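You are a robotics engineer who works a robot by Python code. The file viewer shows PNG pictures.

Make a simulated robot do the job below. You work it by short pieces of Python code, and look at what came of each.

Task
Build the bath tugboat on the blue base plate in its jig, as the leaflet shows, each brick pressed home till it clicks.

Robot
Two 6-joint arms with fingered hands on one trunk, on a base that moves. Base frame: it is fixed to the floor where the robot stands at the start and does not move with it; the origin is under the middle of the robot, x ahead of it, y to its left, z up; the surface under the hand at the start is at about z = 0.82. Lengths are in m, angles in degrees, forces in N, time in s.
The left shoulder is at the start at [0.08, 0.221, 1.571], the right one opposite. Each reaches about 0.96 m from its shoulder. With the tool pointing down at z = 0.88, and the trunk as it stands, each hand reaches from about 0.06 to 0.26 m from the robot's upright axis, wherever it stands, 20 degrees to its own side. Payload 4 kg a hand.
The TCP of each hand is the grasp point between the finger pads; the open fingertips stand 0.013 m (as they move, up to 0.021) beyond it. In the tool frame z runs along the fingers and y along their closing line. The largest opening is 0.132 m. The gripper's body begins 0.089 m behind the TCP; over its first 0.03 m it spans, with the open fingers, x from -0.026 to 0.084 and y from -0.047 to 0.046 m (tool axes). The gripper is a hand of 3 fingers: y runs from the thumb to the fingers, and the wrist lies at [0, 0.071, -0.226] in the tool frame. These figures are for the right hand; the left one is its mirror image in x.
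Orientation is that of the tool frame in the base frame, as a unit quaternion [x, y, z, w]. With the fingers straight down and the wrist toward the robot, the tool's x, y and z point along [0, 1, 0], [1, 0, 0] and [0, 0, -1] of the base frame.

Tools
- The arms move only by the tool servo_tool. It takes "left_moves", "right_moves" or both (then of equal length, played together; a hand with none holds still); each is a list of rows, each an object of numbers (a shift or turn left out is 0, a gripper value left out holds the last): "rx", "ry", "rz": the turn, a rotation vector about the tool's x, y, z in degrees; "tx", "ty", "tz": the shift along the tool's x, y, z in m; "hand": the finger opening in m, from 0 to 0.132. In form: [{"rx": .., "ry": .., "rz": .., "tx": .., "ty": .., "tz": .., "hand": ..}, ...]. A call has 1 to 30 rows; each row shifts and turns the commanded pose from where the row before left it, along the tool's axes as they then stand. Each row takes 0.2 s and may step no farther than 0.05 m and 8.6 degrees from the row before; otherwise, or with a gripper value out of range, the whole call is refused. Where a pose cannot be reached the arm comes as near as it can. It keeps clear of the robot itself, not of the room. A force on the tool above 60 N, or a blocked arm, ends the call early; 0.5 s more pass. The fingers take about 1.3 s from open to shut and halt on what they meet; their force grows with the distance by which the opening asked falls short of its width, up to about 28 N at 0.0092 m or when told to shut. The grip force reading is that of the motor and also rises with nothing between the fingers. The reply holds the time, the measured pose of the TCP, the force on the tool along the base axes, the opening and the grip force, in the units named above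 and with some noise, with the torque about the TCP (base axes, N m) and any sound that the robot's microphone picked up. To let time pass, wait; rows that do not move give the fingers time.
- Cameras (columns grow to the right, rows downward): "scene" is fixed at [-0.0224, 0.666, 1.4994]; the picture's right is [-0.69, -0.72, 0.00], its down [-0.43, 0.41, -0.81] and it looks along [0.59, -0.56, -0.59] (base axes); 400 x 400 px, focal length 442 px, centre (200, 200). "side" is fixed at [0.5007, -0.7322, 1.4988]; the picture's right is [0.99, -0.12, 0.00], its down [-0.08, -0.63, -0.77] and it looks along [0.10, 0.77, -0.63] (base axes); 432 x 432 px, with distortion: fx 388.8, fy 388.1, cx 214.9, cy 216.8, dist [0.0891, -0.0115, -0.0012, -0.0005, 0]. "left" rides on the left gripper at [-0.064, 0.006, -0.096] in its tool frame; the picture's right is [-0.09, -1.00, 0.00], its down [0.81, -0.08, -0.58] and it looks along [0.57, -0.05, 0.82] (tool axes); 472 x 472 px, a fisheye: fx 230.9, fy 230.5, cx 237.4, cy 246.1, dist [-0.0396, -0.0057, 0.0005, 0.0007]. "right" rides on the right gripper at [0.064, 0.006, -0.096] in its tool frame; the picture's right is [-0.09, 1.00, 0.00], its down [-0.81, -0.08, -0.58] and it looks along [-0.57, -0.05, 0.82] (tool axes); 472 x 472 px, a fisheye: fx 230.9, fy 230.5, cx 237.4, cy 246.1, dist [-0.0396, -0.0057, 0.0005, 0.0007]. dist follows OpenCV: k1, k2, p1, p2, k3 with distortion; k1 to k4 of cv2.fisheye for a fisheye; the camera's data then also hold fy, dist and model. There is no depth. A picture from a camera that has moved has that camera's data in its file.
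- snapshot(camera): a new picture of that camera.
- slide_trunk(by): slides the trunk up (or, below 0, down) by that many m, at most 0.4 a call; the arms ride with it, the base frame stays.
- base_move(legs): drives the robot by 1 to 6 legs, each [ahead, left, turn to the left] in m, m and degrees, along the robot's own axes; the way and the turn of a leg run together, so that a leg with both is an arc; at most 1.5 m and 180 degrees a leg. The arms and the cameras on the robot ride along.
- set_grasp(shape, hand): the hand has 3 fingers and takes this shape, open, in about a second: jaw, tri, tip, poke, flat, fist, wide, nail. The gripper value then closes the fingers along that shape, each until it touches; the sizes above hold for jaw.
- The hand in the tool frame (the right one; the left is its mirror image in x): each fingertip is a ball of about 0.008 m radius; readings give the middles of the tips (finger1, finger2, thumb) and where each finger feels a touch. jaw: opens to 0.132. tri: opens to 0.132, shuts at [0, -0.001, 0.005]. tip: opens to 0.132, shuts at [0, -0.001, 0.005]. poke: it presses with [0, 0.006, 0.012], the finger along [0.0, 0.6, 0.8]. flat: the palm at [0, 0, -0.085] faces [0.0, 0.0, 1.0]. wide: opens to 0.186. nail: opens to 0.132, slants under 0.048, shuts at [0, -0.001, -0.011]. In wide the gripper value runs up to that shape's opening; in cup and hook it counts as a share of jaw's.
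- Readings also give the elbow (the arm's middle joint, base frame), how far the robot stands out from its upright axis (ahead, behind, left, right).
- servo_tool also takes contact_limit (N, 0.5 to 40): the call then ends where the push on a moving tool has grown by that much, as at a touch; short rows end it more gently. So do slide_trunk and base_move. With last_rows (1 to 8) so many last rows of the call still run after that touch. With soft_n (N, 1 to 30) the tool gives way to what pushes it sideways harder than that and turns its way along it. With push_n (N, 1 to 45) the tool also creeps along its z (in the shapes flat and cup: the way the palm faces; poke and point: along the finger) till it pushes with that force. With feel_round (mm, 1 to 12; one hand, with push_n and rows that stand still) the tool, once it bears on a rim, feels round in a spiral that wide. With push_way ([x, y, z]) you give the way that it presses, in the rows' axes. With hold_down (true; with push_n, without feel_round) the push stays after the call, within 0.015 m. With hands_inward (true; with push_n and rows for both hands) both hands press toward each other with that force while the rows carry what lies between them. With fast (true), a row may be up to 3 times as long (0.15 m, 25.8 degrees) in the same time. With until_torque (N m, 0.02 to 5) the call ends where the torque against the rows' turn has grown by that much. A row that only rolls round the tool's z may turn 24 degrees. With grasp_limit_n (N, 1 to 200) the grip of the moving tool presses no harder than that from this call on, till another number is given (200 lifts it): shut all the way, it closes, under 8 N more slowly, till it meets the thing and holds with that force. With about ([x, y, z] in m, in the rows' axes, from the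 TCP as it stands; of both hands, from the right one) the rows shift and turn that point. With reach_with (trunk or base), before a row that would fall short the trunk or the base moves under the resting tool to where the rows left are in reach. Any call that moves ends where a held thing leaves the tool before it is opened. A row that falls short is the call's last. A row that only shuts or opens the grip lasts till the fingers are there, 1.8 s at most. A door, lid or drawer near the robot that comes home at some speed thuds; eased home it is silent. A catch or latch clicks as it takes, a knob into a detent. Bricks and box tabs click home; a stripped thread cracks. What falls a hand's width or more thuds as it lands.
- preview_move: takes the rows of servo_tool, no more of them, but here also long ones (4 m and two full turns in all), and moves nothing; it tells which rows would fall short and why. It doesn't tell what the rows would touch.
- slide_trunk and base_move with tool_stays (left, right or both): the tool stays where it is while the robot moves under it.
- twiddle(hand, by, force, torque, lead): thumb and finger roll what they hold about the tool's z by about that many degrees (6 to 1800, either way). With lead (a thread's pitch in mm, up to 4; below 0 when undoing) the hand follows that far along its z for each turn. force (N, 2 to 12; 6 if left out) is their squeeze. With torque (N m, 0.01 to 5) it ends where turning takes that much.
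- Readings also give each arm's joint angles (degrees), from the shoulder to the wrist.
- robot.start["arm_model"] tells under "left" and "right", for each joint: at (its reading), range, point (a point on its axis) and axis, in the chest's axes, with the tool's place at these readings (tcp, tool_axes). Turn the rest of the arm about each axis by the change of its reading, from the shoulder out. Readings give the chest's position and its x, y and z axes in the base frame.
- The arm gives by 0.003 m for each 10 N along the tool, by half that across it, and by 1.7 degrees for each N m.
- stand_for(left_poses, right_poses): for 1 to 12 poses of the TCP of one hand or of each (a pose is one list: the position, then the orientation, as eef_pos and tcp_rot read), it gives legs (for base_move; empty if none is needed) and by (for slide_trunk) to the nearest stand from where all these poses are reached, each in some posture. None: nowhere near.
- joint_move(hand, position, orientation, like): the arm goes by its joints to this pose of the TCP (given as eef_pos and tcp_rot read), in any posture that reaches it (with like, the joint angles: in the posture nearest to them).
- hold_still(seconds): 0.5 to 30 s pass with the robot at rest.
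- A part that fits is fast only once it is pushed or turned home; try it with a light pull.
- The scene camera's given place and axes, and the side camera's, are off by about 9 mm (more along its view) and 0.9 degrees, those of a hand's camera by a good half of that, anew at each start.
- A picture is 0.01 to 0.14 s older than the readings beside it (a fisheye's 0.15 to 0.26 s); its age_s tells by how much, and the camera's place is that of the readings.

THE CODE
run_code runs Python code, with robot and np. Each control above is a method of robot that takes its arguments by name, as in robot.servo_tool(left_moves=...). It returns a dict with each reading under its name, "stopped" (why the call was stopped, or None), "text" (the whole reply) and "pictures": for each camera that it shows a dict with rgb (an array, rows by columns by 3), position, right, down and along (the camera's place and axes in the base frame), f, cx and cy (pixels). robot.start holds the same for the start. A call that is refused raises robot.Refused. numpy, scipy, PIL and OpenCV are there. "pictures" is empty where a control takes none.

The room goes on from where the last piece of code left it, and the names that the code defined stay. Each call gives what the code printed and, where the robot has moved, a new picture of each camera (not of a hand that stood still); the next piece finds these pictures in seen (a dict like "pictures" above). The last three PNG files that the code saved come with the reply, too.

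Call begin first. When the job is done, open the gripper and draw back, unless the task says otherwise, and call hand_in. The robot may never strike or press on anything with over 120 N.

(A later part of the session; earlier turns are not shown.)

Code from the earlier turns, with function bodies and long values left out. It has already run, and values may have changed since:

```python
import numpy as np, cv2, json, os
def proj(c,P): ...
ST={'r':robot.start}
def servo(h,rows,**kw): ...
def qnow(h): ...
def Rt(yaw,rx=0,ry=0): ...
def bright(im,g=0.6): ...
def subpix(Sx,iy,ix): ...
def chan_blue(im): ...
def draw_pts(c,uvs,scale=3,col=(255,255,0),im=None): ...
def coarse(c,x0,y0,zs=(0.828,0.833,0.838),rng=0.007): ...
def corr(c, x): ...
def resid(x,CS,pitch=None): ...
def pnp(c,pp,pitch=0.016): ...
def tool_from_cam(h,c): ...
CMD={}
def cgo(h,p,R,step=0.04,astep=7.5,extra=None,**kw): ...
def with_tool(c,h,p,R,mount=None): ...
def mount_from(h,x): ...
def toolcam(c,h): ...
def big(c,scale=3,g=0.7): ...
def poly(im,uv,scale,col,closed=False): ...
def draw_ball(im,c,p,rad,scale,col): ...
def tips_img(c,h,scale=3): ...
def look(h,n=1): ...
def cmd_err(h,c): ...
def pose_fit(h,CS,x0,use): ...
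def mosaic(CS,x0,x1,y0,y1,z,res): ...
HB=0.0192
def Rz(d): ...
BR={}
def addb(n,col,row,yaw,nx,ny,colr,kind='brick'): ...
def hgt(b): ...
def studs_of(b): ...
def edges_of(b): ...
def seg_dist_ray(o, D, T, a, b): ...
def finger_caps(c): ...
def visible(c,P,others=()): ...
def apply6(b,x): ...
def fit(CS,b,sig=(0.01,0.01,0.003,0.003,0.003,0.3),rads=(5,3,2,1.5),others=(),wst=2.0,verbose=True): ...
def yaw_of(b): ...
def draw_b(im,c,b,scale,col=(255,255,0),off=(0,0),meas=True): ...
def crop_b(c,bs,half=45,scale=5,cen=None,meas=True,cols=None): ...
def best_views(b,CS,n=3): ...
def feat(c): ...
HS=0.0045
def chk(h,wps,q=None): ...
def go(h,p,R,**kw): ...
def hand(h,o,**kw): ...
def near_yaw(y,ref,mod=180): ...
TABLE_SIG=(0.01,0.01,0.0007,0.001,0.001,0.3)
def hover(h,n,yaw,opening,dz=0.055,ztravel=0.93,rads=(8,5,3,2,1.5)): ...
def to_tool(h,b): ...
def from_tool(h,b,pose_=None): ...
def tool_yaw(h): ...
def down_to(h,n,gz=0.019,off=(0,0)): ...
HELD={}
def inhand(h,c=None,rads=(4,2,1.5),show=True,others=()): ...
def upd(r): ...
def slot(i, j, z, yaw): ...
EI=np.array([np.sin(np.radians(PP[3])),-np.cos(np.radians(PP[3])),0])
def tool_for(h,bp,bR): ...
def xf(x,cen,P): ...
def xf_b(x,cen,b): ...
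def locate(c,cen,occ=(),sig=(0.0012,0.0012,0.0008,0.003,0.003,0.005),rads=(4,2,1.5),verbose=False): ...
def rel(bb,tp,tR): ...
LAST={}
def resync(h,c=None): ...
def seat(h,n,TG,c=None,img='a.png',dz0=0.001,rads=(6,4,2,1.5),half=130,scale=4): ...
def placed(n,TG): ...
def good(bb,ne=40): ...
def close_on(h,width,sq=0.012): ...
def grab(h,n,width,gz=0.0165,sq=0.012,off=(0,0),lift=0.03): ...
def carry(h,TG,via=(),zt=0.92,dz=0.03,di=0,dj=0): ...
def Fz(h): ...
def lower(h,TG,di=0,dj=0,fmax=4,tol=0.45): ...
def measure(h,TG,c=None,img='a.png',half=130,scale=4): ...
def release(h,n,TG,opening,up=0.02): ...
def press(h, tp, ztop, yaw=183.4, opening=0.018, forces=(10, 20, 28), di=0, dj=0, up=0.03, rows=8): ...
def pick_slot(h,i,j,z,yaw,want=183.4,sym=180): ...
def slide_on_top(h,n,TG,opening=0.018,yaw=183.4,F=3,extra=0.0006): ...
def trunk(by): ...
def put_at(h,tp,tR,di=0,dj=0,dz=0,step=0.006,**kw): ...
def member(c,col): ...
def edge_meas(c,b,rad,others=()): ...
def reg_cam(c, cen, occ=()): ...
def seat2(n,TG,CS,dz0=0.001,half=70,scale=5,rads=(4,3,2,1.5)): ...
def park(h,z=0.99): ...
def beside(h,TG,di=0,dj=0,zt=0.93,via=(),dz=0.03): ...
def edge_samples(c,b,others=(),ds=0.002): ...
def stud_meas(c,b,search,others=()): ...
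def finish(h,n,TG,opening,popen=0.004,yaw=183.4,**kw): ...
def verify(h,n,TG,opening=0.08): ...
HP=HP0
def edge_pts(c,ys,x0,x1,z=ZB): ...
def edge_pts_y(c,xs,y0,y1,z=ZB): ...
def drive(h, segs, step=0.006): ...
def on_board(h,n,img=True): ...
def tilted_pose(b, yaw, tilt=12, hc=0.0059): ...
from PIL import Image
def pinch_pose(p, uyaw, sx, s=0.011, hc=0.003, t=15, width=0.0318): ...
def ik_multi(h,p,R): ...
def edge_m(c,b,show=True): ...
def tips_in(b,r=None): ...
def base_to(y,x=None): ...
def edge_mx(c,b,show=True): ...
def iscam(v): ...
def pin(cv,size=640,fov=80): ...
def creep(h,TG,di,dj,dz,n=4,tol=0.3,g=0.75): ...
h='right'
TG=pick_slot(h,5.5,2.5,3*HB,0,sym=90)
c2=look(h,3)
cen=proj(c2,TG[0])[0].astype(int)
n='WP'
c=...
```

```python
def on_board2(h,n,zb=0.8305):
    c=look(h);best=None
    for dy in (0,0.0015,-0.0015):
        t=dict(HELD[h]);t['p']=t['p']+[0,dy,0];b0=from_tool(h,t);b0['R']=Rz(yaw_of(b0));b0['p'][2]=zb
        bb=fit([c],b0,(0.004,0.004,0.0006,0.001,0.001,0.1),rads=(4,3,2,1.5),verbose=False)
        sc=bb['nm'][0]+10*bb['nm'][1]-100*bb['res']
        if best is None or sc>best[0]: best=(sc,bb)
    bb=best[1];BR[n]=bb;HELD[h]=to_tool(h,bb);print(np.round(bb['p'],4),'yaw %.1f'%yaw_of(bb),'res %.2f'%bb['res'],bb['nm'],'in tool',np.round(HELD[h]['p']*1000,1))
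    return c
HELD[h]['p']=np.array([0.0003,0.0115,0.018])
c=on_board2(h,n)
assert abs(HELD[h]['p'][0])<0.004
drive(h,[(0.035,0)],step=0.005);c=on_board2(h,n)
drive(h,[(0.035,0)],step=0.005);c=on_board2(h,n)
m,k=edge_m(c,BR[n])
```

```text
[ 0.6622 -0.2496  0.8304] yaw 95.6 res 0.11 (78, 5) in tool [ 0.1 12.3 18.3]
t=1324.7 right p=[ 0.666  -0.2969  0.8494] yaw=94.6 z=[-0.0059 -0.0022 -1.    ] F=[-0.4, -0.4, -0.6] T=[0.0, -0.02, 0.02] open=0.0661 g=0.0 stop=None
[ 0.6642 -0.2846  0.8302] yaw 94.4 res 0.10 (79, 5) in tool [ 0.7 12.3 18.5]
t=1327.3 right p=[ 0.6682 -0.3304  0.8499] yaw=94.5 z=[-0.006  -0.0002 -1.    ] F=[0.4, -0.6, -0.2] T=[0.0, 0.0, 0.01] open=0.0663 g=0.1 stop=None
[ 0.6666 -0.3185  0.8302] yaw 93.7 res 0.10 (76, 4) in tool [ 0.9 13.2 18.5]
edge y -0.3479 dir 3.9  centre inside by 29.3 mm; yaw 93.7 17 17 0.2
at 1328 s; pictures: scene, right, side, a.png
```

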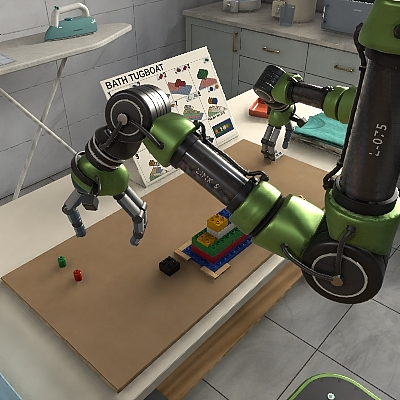

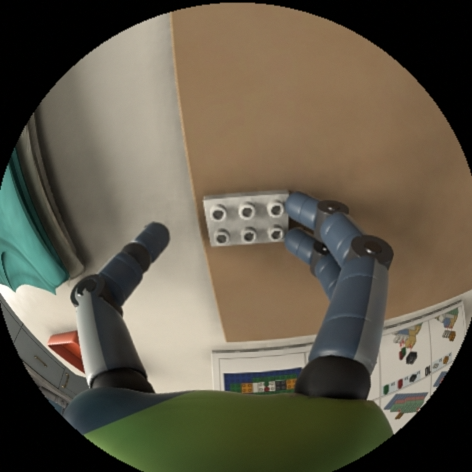

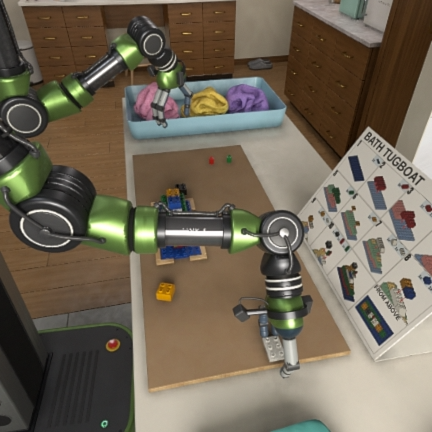

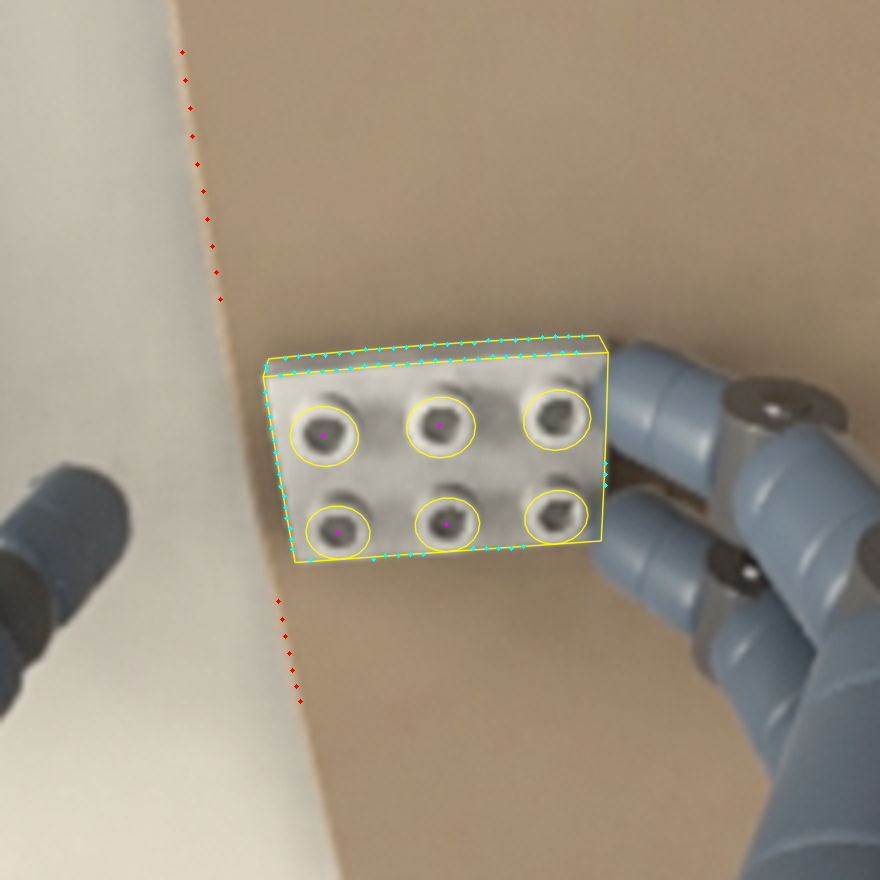

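```python
go(h,CMD[h][0]-[0,0,0.0007],CMD[h][1])
for it in range(6):
    if m<0.0052: break
    L=(m-0.009) if m>0.012 else min(0.003,m-0.0042)
    drive(h,[(L,0)],step=0.004 if L>0.004 else 0.001)
    c=on_board2(h,n);m,k=edge_m(c,BR[n])
p,R=CMD[h];go(h,p+0.004*R[:,1]+[0,0,0.001],R,step=0.002);go(h,p+0.004*R[:,1]+[0,0,0.03],R,step=0.008)
c=look(h);BR[n]=fit([c],BR[n],TABLE_SIG,rads=(4,3,2,1.5));m,k=edge_m(c,BR[n])
```

```text
t=1329.7 right p=[ 0.6688 -0.3518  0.849 ] yaw=94.6 z=[-0.004  -0.0002 -1.    ] F=[0.2, 1.3, 1.8] T=[0.05, 0.04, -0.01] open=0.0662 g=0.1 stop=None
[ 0.6682 -0.3385  0.8302] yaw 93.6 res 0.12 (69, 4) in tool [ 0.8 13.5 17.8]
edge y -0.3483 dir 4.0  centre inside by 9.7 mm; yaw 93.6 17 16 0.4
t=1331.2 right p=[ 0.6688 -0.3538  0.8485] yaw=94.5 z=[-0.0059 -0.0022 -1.    ] F=[-0.7, 1.6, 1.4] T=[0.03, 0.04, 0.01] open=0.0655 g=0.0 stop=None
[ 0.6685 -0.3418  0.8303] yaw 94.3 res 0.12 (67, 4) in tool [ 0.7 13.2 17.8]
edge y -0.3481 dir 4.0  centre inside by 6.3 mm; yaw 94.3 17 17 0.3
t=1332.5 right p=[ 0.6707 -0.3557  0.8489] yaw=94.5 z=[-0.008  -0.0003 -1.    ] F=[0.2, 0.9, 1.8] T=[0.04, -0.03, 0.02] open=0.0654 g=0.0 stop=None
[ 0.6695 -0.3439  0.8303] yaw 96.3 res 0.11 (71, 4) in tool [-0.1 13.1 17.7]
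edge y -0.3482 dir 3.9  centre inside by 4.2 mm; yaw 96.3 17 17 0.2
WP [ 0.6699 -0.3431  0.8307] yaw 96.4 up [-0. -0.] res 0.10 (91, 6)
edge y -0.3473 dir 4.0  centre inside by 4.2 mm; yaw 96.4 17 16 0.4
at 1336 s; pictures: scene, right, side, a.png
```

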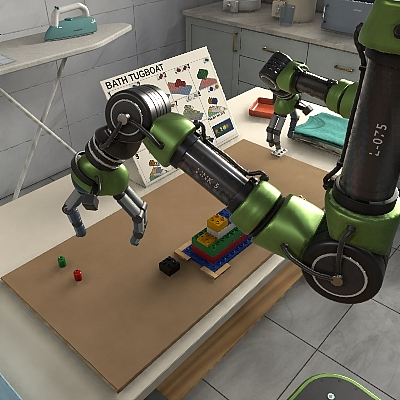

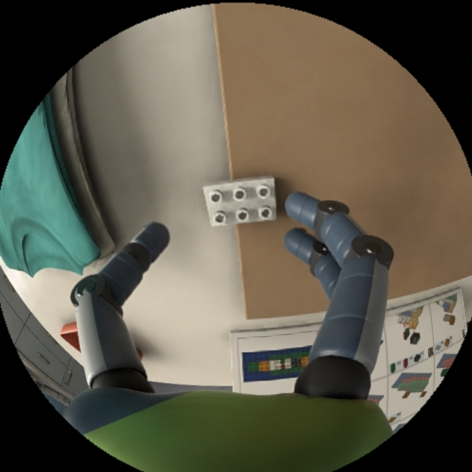

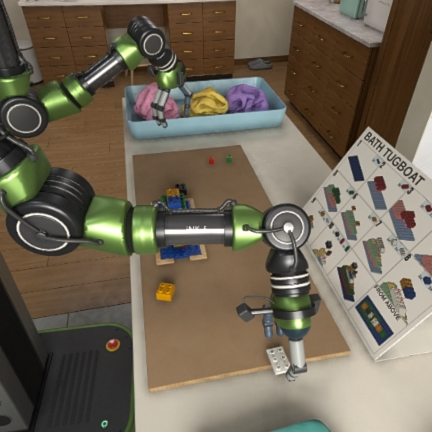

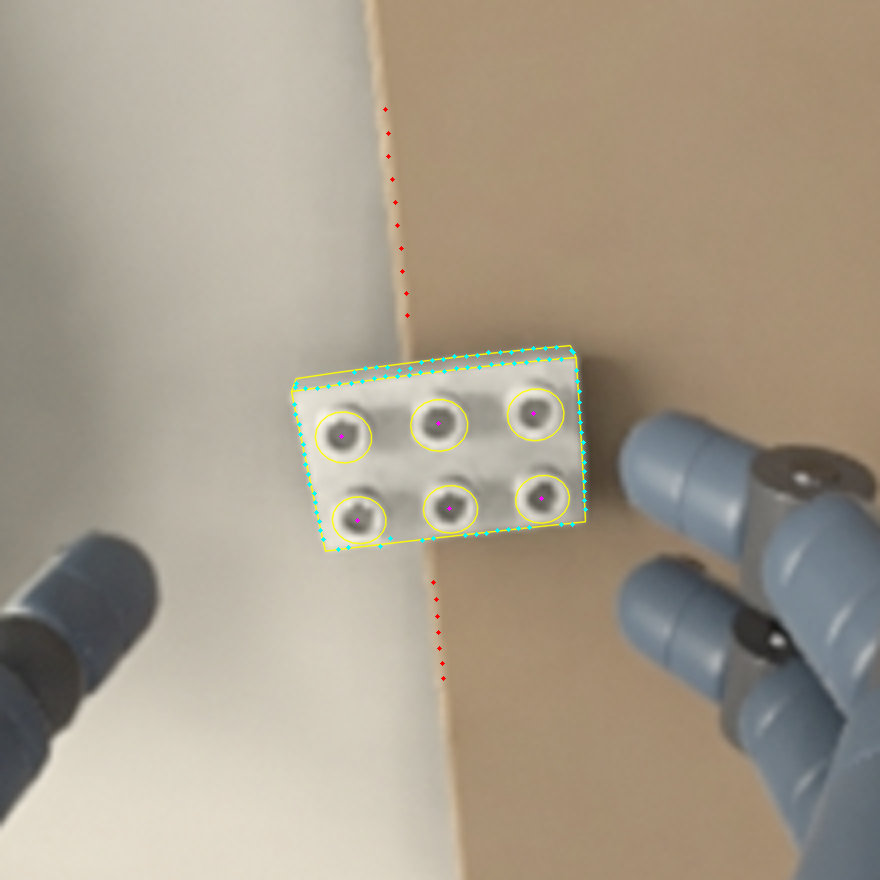

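```python
p,R=CMD[h];go(h,[p[0],p[1],1.0],R,step=0.03);go(h,[0.47,-0.42,1.0],Rt(115))
h='left';b=BR[n]
pe,Re=pinch_pose(b['p'],yaw_of(b)+180,1,s=0.0165,t=18)
TG=slot(6,2.5,4*HB,90)
ps,Rs=pinch_pose(TG[0]+[0,0,0.02],273.4,1,s=0.0165,t=18)
y0=ST['r']['robot x, y, heading'][1]
for dy in (-0.12,-0.15,-0.17,-0.19,-0.22):
    o=np.array([0,dy-y0,0]);print(dy,ik_multi(h,pe-o,Re)[:1],ik_multi(h,ps-o,Rs)[:1])
```

```text
-0.12 [] [array([   0.,  -17.,    0.,  122.,    4.,  -68., -157.])]
-0.15 [array([-41.,  44.,   0.,  21., -36., -40., -89.])] [array([   7.,  -17.,    0.,  122.,    8.,  -69., -163.])]
-0.17 [array([-40.,  37.,   0.,  34., -32., -44., -96.])] [array([  11.,  -16.,    0.,  121.,   11.,  -69., -168.])]
-0.19 [array([ -38.,   33.,    0.,   41.,  -29.,  -46., -100.])] [array([  15.,  -15.,    0.,  121.,   13.,  -70., -172.])]
-0.22 [array([ -35.,   29.,    0.,   49.,  -26.,  -48., -105.])] []
at 1339 s; pictures: scene, right, side
```

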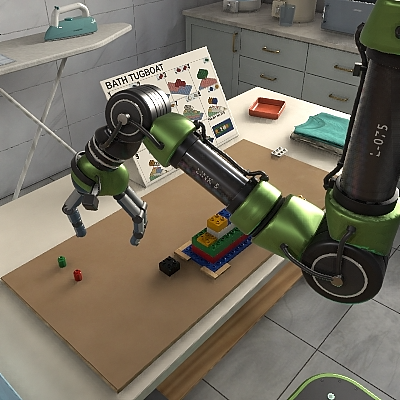

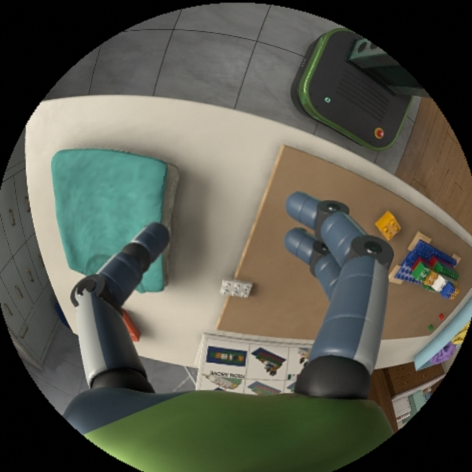

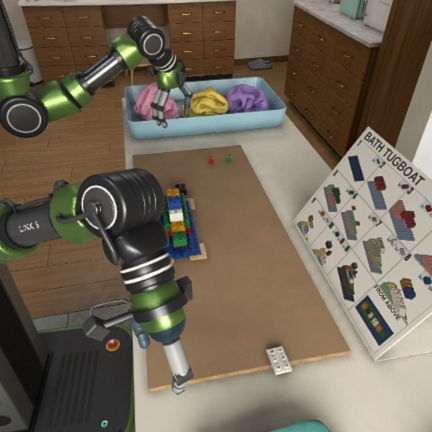

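```python
base_to(-0.162)
b=BR[n]
pp,RR=pinch_pose(b['p'],yaw_of(b)+180,1,s=0.0165,hc=0.0035,t=18)
go(h,[0.58,-0.08,1.0],Rt(207),extra={'hand':0.038})
go(h,[pp[0]-0.02,pp[1]+0.03,0.93],RR)
go(h,pp+[0,0,0.035],RR,step=0.015)
resync(h);c=look(h);print(cmd_err(h,c),qnow(h))
bb=fit([c],b,TABLE_SIG,rads=(8,5,3,2,1.5));BR[n]=bb
m,k=edge_m(c,bb)
```

```text
None [0.0939, -0.1649, -0.0] [0.0919, -0.1664, 1.4822]
(array([-0.3, -0.3,  0.7]), array([ 0.01, -0.03,  0.06])) [ -40.5   33.4    0.    47.4  -28.   -52.9 -101.1]
WP [ 0.6685 -0.3442  0.831 ] yaw 96.7 up [-0.  0.] res 0.09 (82, 6)
edge y -0.3486 dir 4.4  centre inside by 4.3 mm; yaw 96.7 17 17 0.2
at 1350 s; pictures: scene, right, left, side, a.png
```

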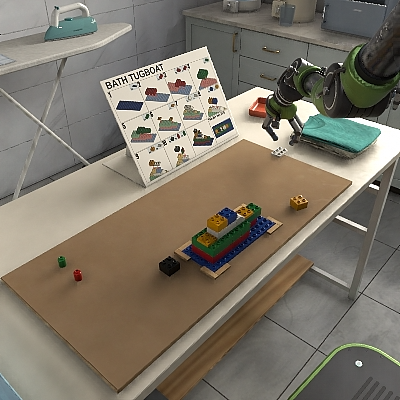

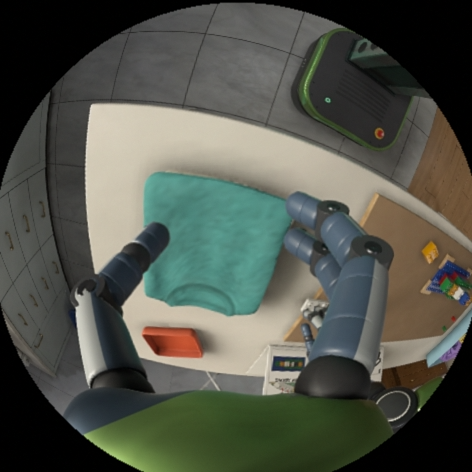

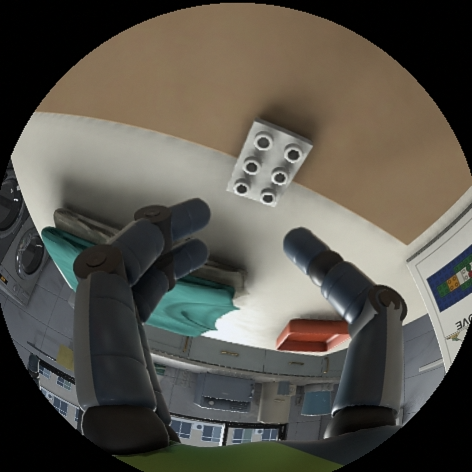

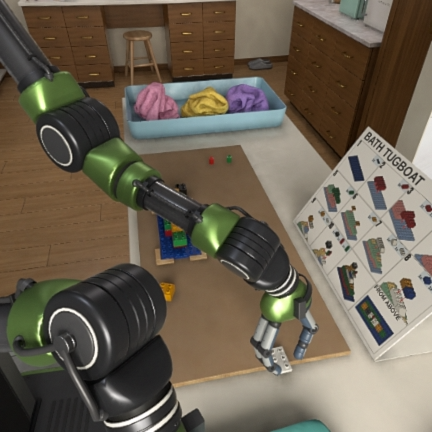

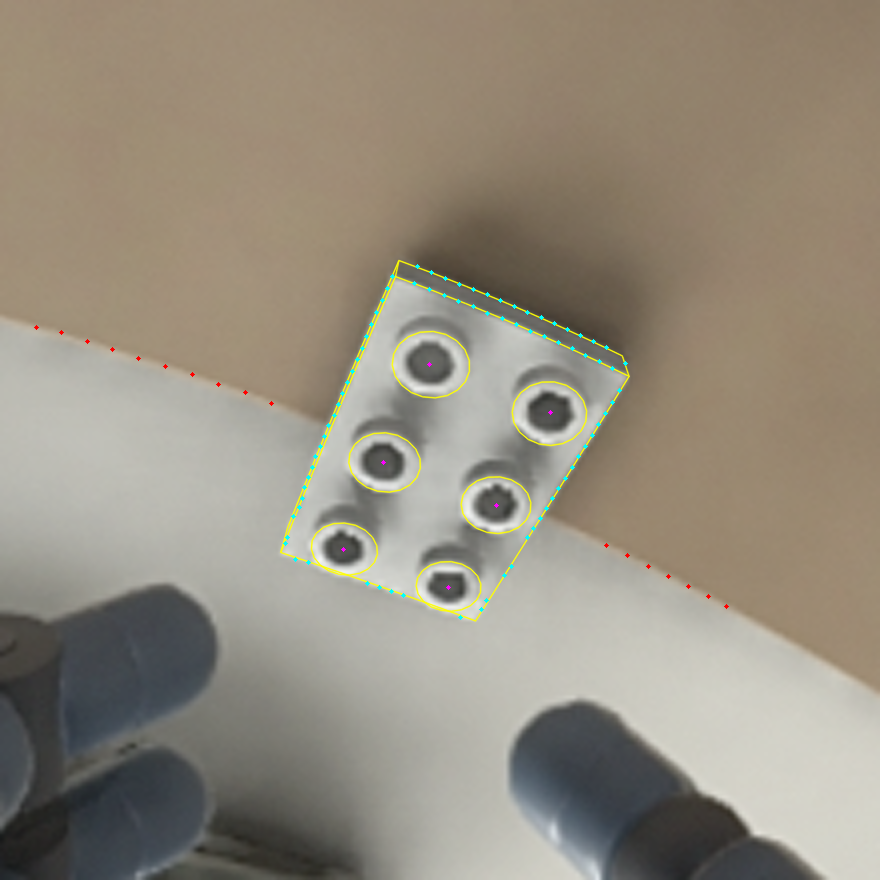

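```python
b=BR[n]
for hc in (0.018,0.009):
    pp,RR=pinch_pose(b['p'],yaw_of(b)+180,1,s=0.0165,hc=hc,t=18)
    go(h,[pp[0],pp[1],CMD[h][0][2]],RR);go(h,pp,RR,step=0.005)
    c=look(h);b=fit([c],b,TABLE_SIG,rads=(4,3,2,1.5));BR[n]=b;print(tips_in(b))
pp,RR=pinch_pose(b['p'],yaw_of(b)+180,1,s=0.0165,hc=0.0037,t=18)
go(h,pp,RR,step=0.002);r=servo(h,[{},{}]);print(r[h+'_mean force'],r.get(h+'_touch'))
c=look(h);b=fit([c],b,TABLE_SIG,rads=(4,3,2,1.5));BR[n]=b;T=tips_in(b);print(T)
Image.fromarray(crop_b(c,[b],90,5)).save('a.png')
```

```text
WP [ 0.6681 -0.3448  0.8308] yaw 96.8 up [-0.  0.] res 0.09 (74, 6)
[[-16.1  28.   18.8]
 [-39.8  22.   25.8]
 [-14.5 -28.8  18.5]]
WP [ 0.6682 -0.3447  0.8307] yaw 96.5 up [-0.  0.] res 0.15 (79, 6)
[[-16.8  28.5   9.5]
 [-40.5  22.3  16.6]
 [-14.8 -28.3   9.2]]
[-0.12, 0.13, -0.04] None
WP [ 0.6683 -0.3446  0.8302] yaw 97.2 up [-0.  0.] res 0.11 (80, 6)
[[-16.4  28.7   4.7]
 [-40.2  23.   11.8]
 [-15.4 -28.1   4.4]]
at 1356 s; pictures: scene, left, side, a.png
```

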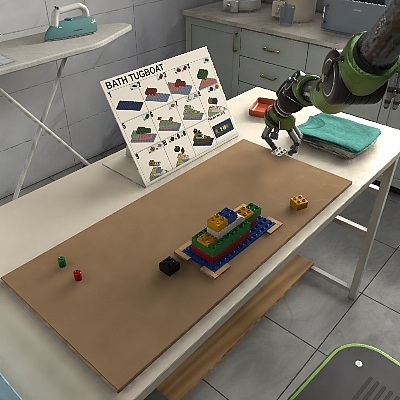

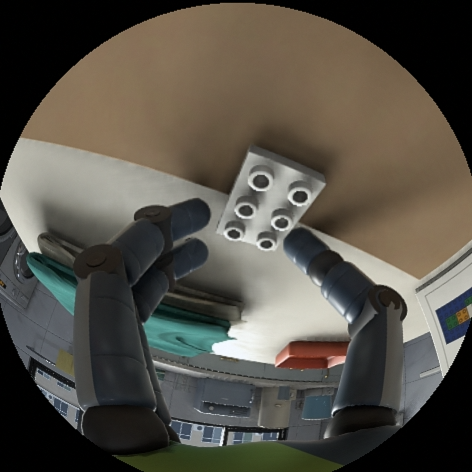

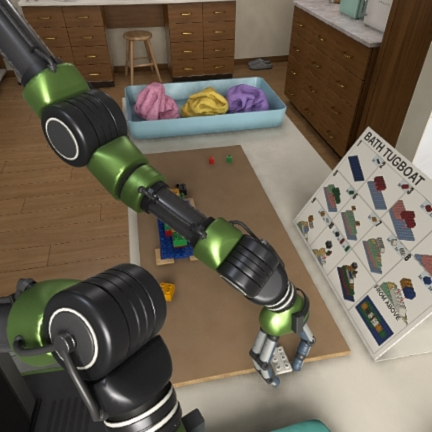

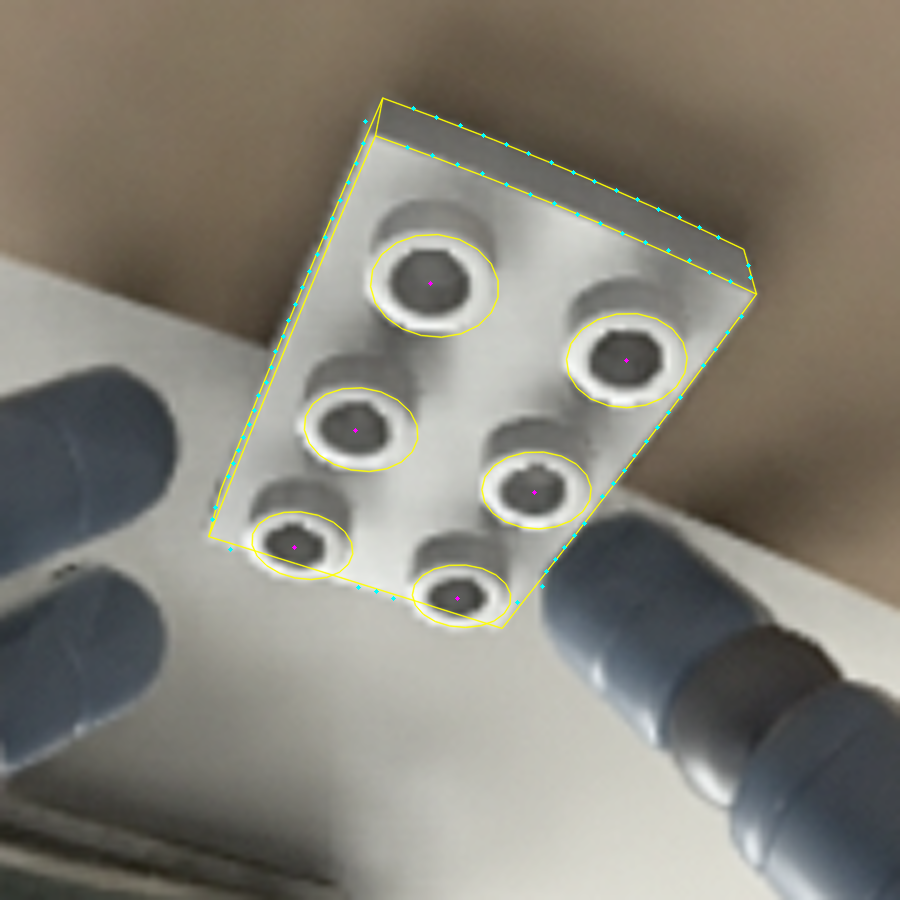

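```python
go(h,CMD[h][0]+[0,0,-0.0007],CMD[h][1])
HELD[h]=to_tool(h,b)
for o in (0.032,0.027,0.023,0.0195):
    r=servo(h,[{'hand':o},{},{}]);print(o,r['stopped'],r[h+'_opening'],r[h+'_grip_force'],r[h+'_mean force'],r.get(h+'_touch'))
r=cgo(h,CMD[h][0]+[0,0,0.005],CMD[h][1],step=0.002);print(r['stopped'],r[h+'_opening'],r[h+'_grip_force'],r[h+'_force'],r.get(h+'_touch'))
c,bb=inhand(h,rads=(6,4,2,1.5));print(tips_in(bb),np.degrees(bb['R'][:2,2]))
servo(h,[{}]*10)
c,bb=inhand(h,rads=(4,2,1.5));print(tips_in(bb),np.degrees(bb['R'][:2,2]))
Image.fromarray(crop_b(c,[bb],90,5)).save('a.png')
```

```text
0.032 None 0.0304 0.0 [0.03, 0.26, -0.34] None
0.027 None 0.0266 2.1 [-0.34, -0.15, 0.24] [[-0.0099, 0.0165, 0.0053], None, [-0.0022, -0.0139, 0.0048]]
0.023 None 0.0252 5.7 [0.03, -0.07, 0.04] [[-0.0097, 0.0173, 0.0054], None, [-0.0013, -0.0122, 0.0035]]
0.0195 None 0.0224 9.0 [0.02, -0.02, 0.16] [[-0.0099, 0.0181, 0.0057], None, [-0.0022, -0.0126, 0.0038]]
None 0.0224 10.3 [0.2, -0.7, -0.2] [[-0.01, 0.0169, 0.0051], None, [-0.0017, -0.013, 0.0037]]
in hand WP mm [-22.2  -2.    1.1] up [15.6  7.5] yaw -164.3 res 0.10 (69, 6) open 0.0218 g 8.1
[[-16.9  20.7   2.8]
 [-35.6   2.2   8.9]
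 [-16.7 -22.9   1.1]] [-2.0614  0.8965]
in hand WP mm [-22.2  -2.5   1.5] up [15.7  6.6] yaw -164.0 res 0.13 (62, 6) open 0.0217 g 6.7
[[-17.2  20.6   1.4]
 [-36.2   3.6  10.1]
 [-16.7 -22.4   1.8]] [-1.1524  1.1283]
at 1366 s; pictures: scene, left, side, a.png
```

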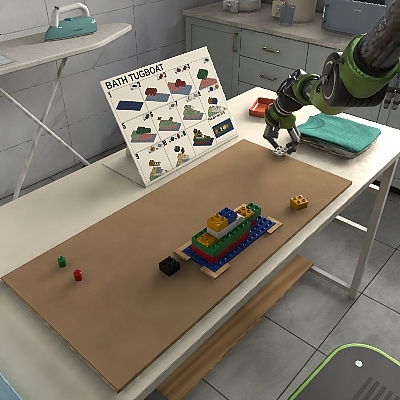

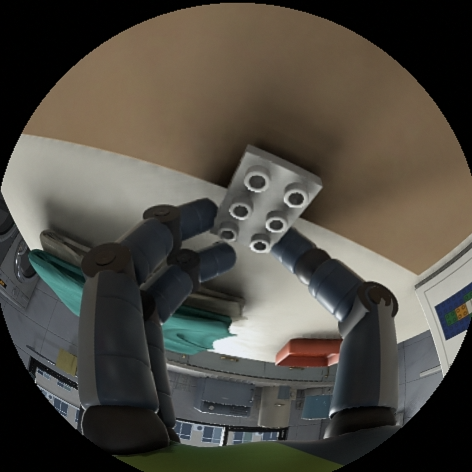

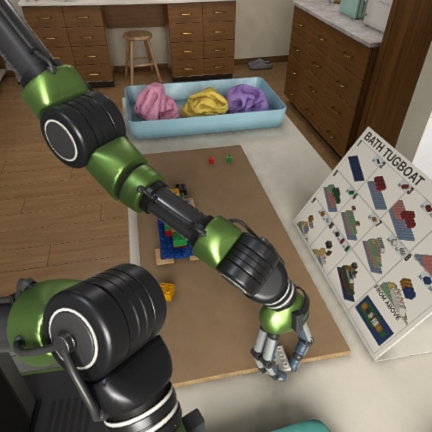

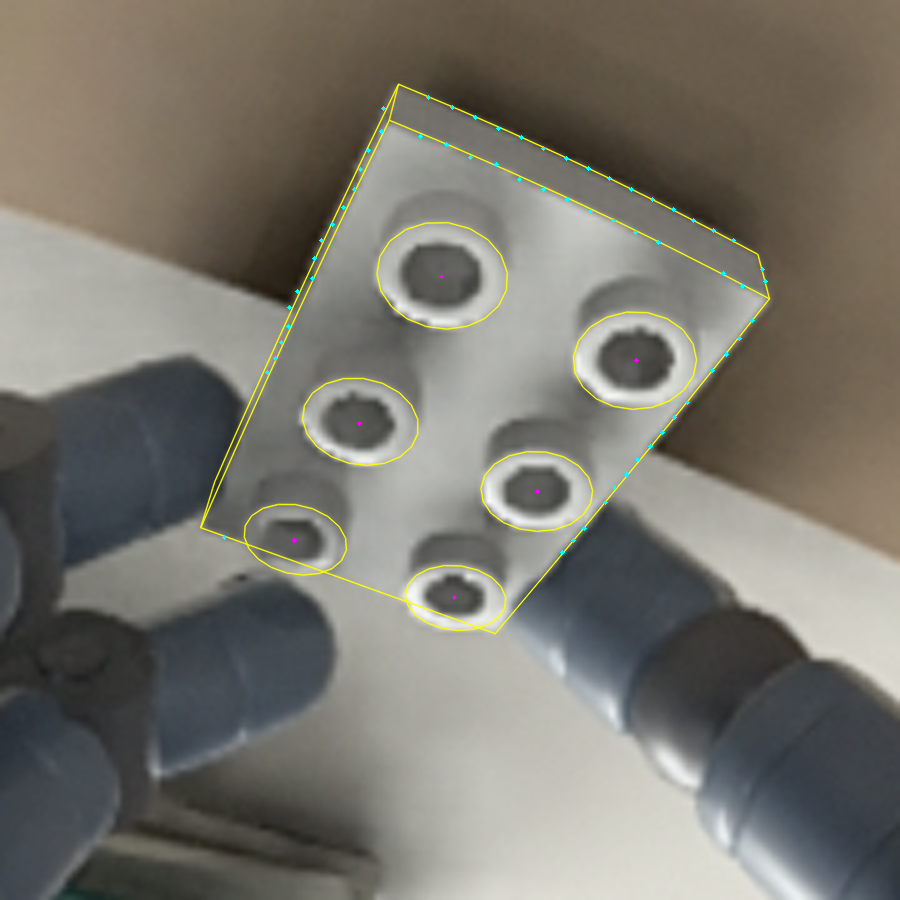

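```python
p,R=CMD[h]
go(h,p+[-0.004,0.035,0.014],R,step=0.008)
go(h,[p[0]-0.04,p[1]+0.10,0.93],R,step=0.02)
c,bb=inhand(h,rads=(5,3,2,1.5));print(tips_in(bb),np.degrees(bb['R'][:2,2]))
p2,R2=tool_for(h,*TG)
go(h,[p2[0]+0.02,p2[1]-0.08,p2[2]+0.03],R2,step=0.03)
go(h,p2+[0,0,0.028],R2,step=0.02)
tp,tR=measure(h,TG);print(qnow(h),tips_in(LAST['bb']))
```

```text
in hand WP mm [-22.2  -2.2   1.6] up [14.9  7. ] yaw -164.2 res 0.11 (73, 6) open 0.0218 g 8.4
[[-16.7  20.9   1.8]
 [-35.2   4.8   9.6]
 [-16.7 -24.4   1.7]] [-1.8241  1.8242]
off slot [-0.8   1.42 28.58] rot [-0.4 -0.5 -0.1] F [0.5 0.2 0. ] | hand [-22.4  -2.6   1.9] g 10.7 0.13 (68, 6) | ref [-1.1 -0.6 -1. ] 21 232 0.13
[   7.   -15.     0.   122.6    5.   -72.4 -162.3] [[-17.   20.5   2.4]
 [-36.4   5.6   9.4]
 [-16.3 -23.    1.6]]
at 1375 s; pictures: scene, left, side, a.png
```

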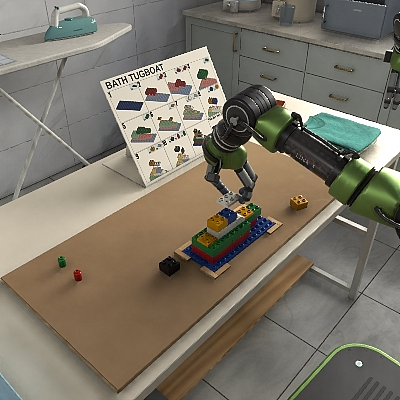

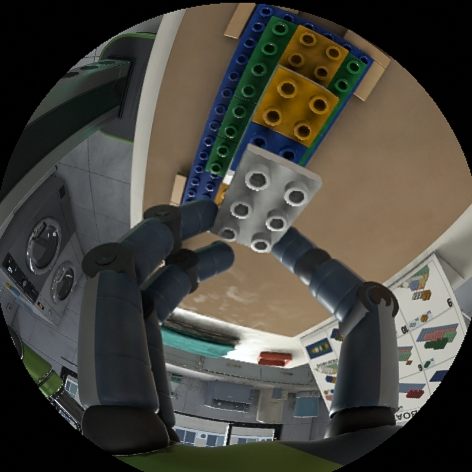

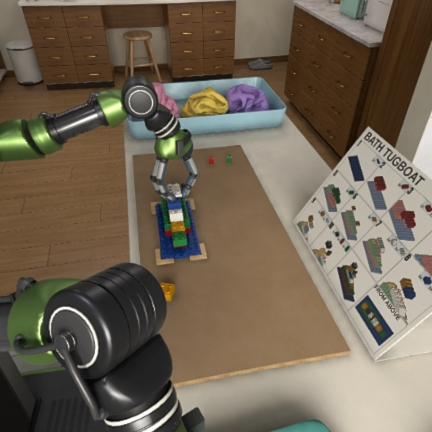

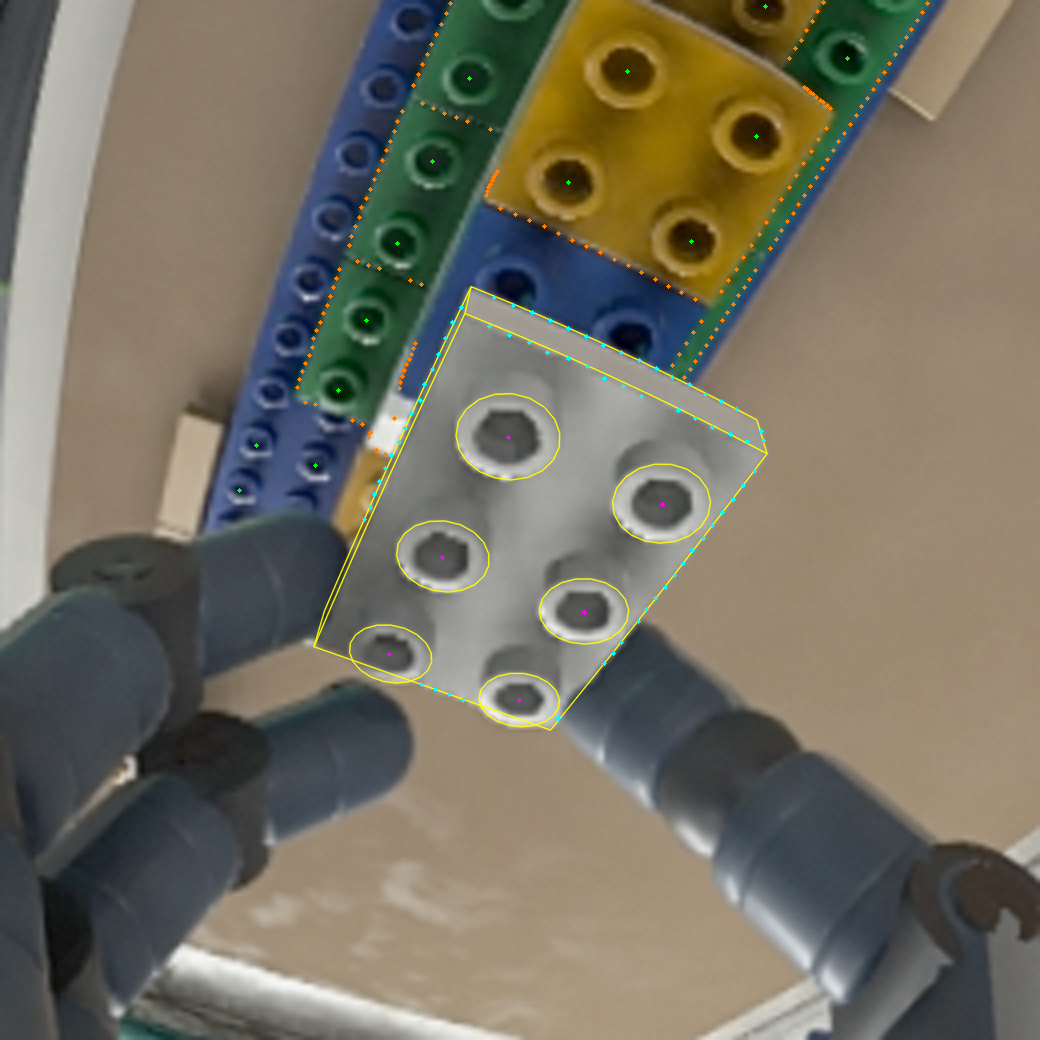

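```python
put_at(h,tp,tR,dz=0.012);tp,tR=measure(h,TG)
for k in range(5):
    put_at(h,tp,tR,dz=0.0058,step=0.003);servo(h,[{},{}]);tp,tR=measure(h,TG)
    d,a=LAST['d'],LAST['a']
    if abs(d[0])<0.4 and abs(d[1])<0.35 and abs(a[2])<0.6: break
for k in range(3):
    go(h,CMD[h][0]-[0,0,0.001],CMD[h][1]);servo(h,[{},{}]);measure(h,TG)
    if Fz(h)>0.8 or LAST['d'][2]<4.2 or np.abs(LAST['a'][:2]).max()>2.5: break
```

```text
off slot [ 0.45 -1.15 11.12] rot [-0.2 -1.1 -0.2] F [ 0.  -0.2 -0.1] | hand [-22.3  -2.3   2.3] g 8.2 0.11 (61, 6) | ref [-0.2 -0.4 -0.4] 28 195 0.12
off slot [ 0.04 -0.52  6.86] rot [ 0.6 -0.3  0.5] F [-0.4 -0.2 -0.3] | hand [-22.5  -2.3   2. ] g 9.2 0.12 (68, 6) | ref [ 0.2 -0.1 -1.3] 28 184 0.13
off slot [-0.68  0.09  5.25] rot [ 0.   0.4 -0. ] F [ 0.1 -0.1  0.1] | hand [-22.5  -2.3   2.1] g 9.0 0.09 (66, 6) | ref [ 0.2 -0.8 -0.8] 17 185 0.11
off slot [0.61 0.38 5.68] rot [-0.3 -1.3 -0.2] F [-0.2 -0.2  0.2] | hand [-22.4  -2.2   1.9] g 8.7 0.12 (65, 6) | ref [-0.3 -0.3 -0.4] 18 174 0.13
off slot [0.37 0.19 5.19] rot [0.3 0.8 0. ] F [-0.2  0.1  0.3] | hand [-22.5  -2.3   2.1] g 9.2 0.09 (67, 6) | ref [-0.4  0.2 -0.1] 17 183 0.11
off slot [0.17 0.07 4.88] rot [0.4 1.  0. ] F [-0.1 -0.3  0.2] | hand [-22.5  -2.3   2.1] g 8.8 0.10 (68, 6) | ref [-0.3 -0.  -0.8] 17 185 0.11
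off slot [-0.03 -0.    3.77] rot [0.4 0.7 0. ] F [-0.2 -0.1  0.1] | hand [-22.5  -2.3   2.2] g 9.0 0.11 (64, 6) | ref [-0.2 -0.3 -0.7] 17 187 0.13
at 1388 s; pictures: scene, left, side, a.png
```

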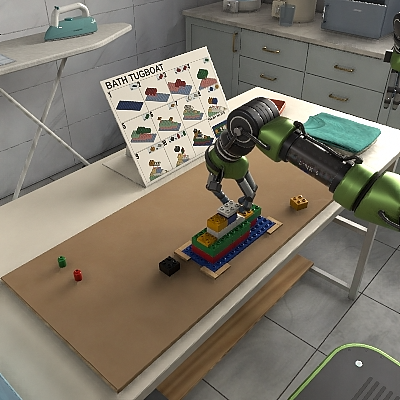

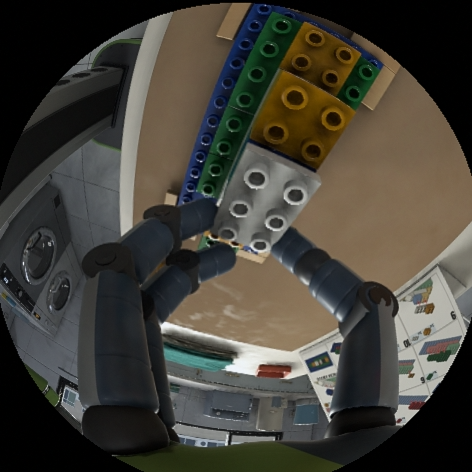

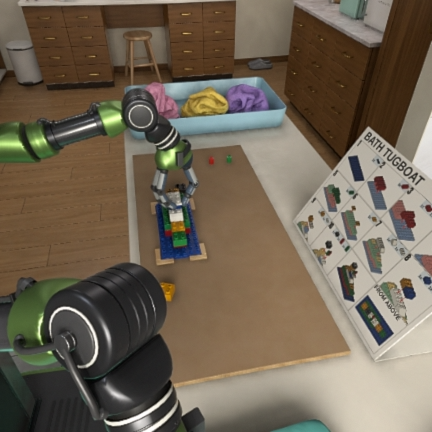

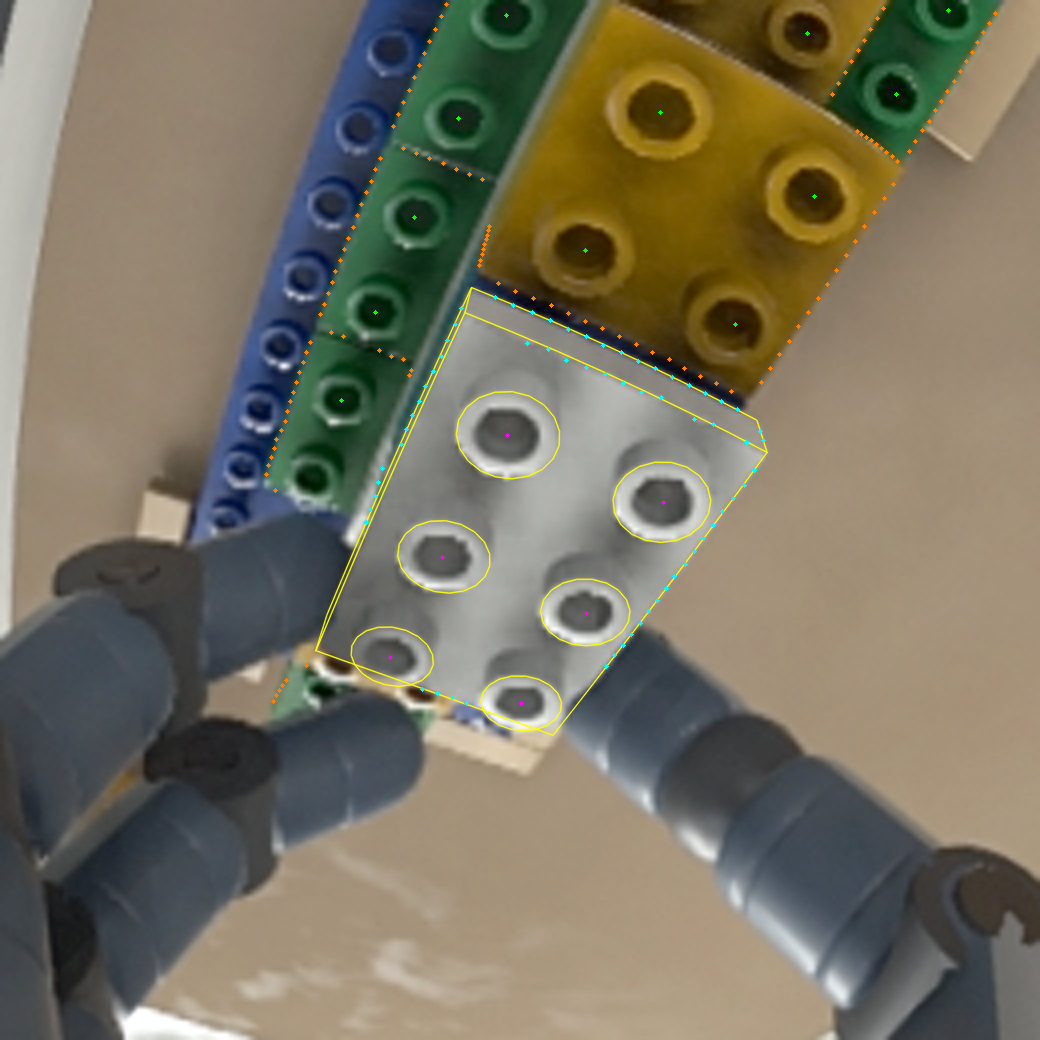

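```python
r=servo(h,[{'hand':0.040},{},{}]);print(r['stopped'],r[h+'_grip_force'],r.get(h+'_touch'),r.get('heard'))
tp,tR=seat(h,n,TG,dz0=0.004)
servo(h,[{}]*5)
tp,tR=seat(h,n,TG,dz0=0.004)
```

```text
None 0.0 None None
WP off slot (i,j,z) mm [0.61 0.33 2.95] rot [ 0.54 -0.48 -0.26] res 0.14 (78, 6) | ref [-0.3 -0.3 -0.7] 18 200 0.14
WP off slot (i,j,z) mm [0.61 0.32 2.98] rot [ 0.67 -0.45 -0.16] res 0.14 (78, 6) | ref [-0.3 -0.3 -0.7] 18 200 0.13
at 1392 s; pictures: scene, left, side, a.png
```

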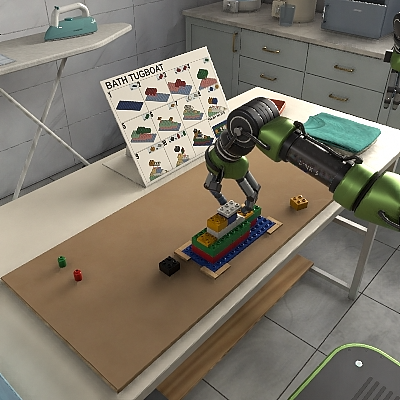

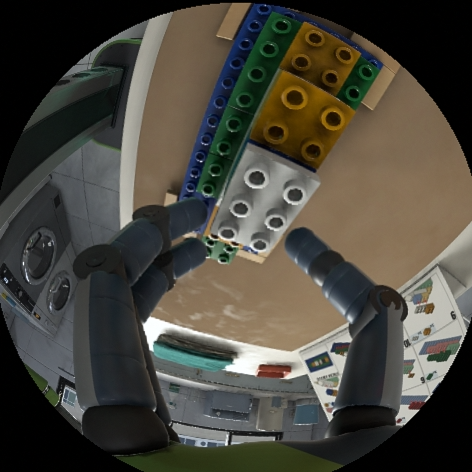

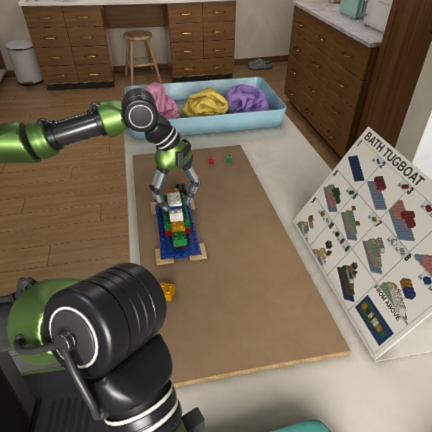

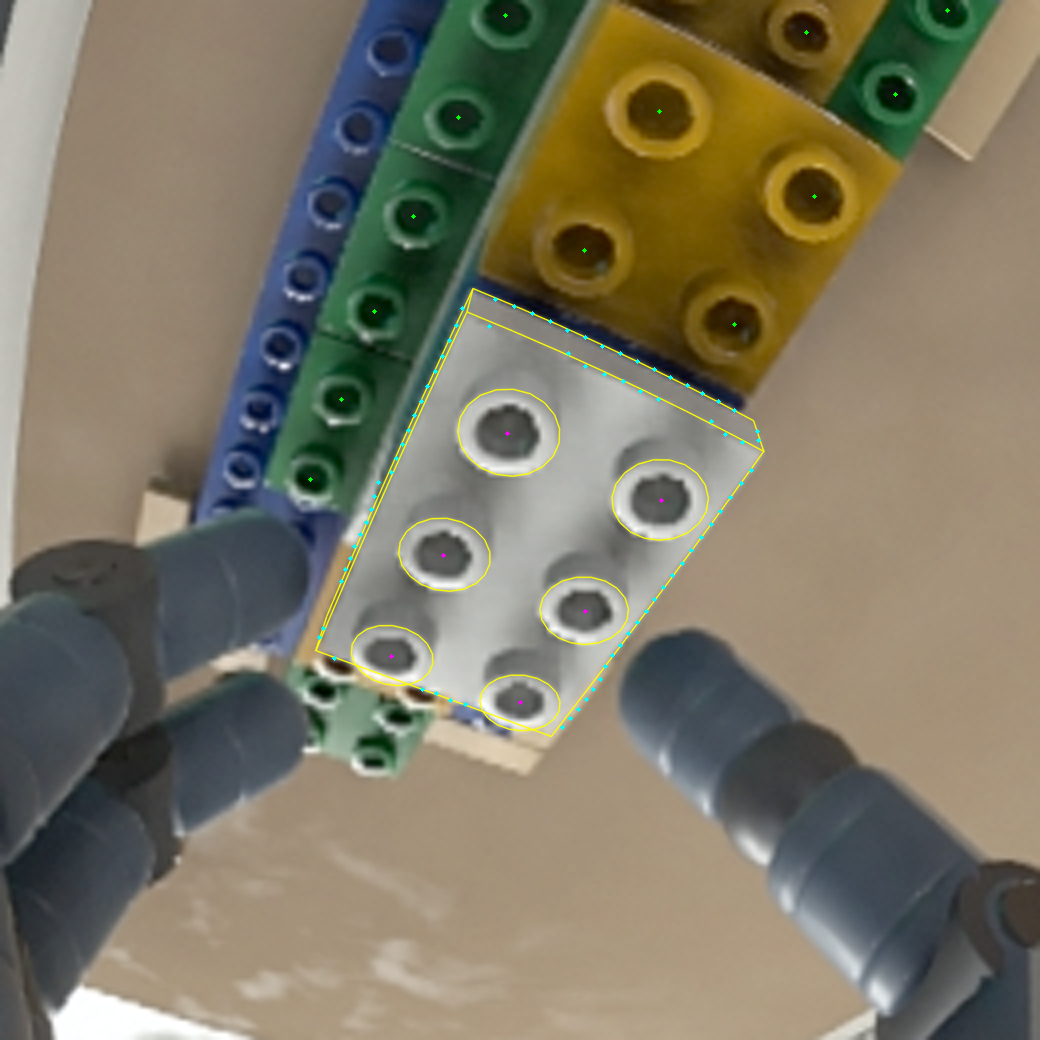

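```python
hand(h,0.05)
p,R=CMD[h];go(h,p+[0,0,0.03],R,step=0.008);go(h,[p[0]+0.01,p[1]+0.01,1.0],Rt(215),step=0.02)
base_to(0.0)
q=TG[0]-0.009*EI
go(h,[q[0],q[1],0.99],Rt(183.4));go(h,[q[0],q[1],0.962],Rt(183.4),step=0.012)
resync(h);tp,tR=seat(h,n,TG,dz0=0.0035)
assert np.hypot(*LAST['d'][:2])<1.1
ck=press(h,tp,tp[2]+HP+HS,yaw=183.4,opening=0.004,forces=(8,16,24),di=-0.009)
ok=verify(h,n,TG)
if ck: placed(n,TG)
```

```text
None [0.0928, -0.0036, 0.3] [0.0918, -0.0055, 1.4805]
WP off slot (i,j,z) mm [ 0.19 -0.02  3.7 ] rot [ 0.36 -0.18 -0.01] res 0.11 (88, 6) | ref [0.8 0.9 0. ] 25 302 0.12
t=1406.8 left p=[0.4976 0.0772 0.9434] yaw=-176.8 z=[-0.0015  0.0042 -1.    ] F=[-0.5, 0.7, 7.9] T=[0.01, -0.01, 0.0] open=0.0041 g=0.0 stop=None
   [heard] click
t=1408.9 left p=[0.4973 0.0758 0.9397] yaw=-176.8 z=[ 0.0014  0.0015 -1.    ] F=[-2.1, 0.6, 17.3] T=[0.01, 0.03, 0.01] open=0.0043 g=0.1 stop=None
CLICK
WP off slot (i,j,z) mm [-0.04 -0.04  0.28] rot [ 0.4  -0.2  -0.12] res 0.11 (73, 6) | ref [1.2 0.8 1.5] 28 315 0.12
home
at 1412 s; pictures: scene, right, left, side, a.png
```

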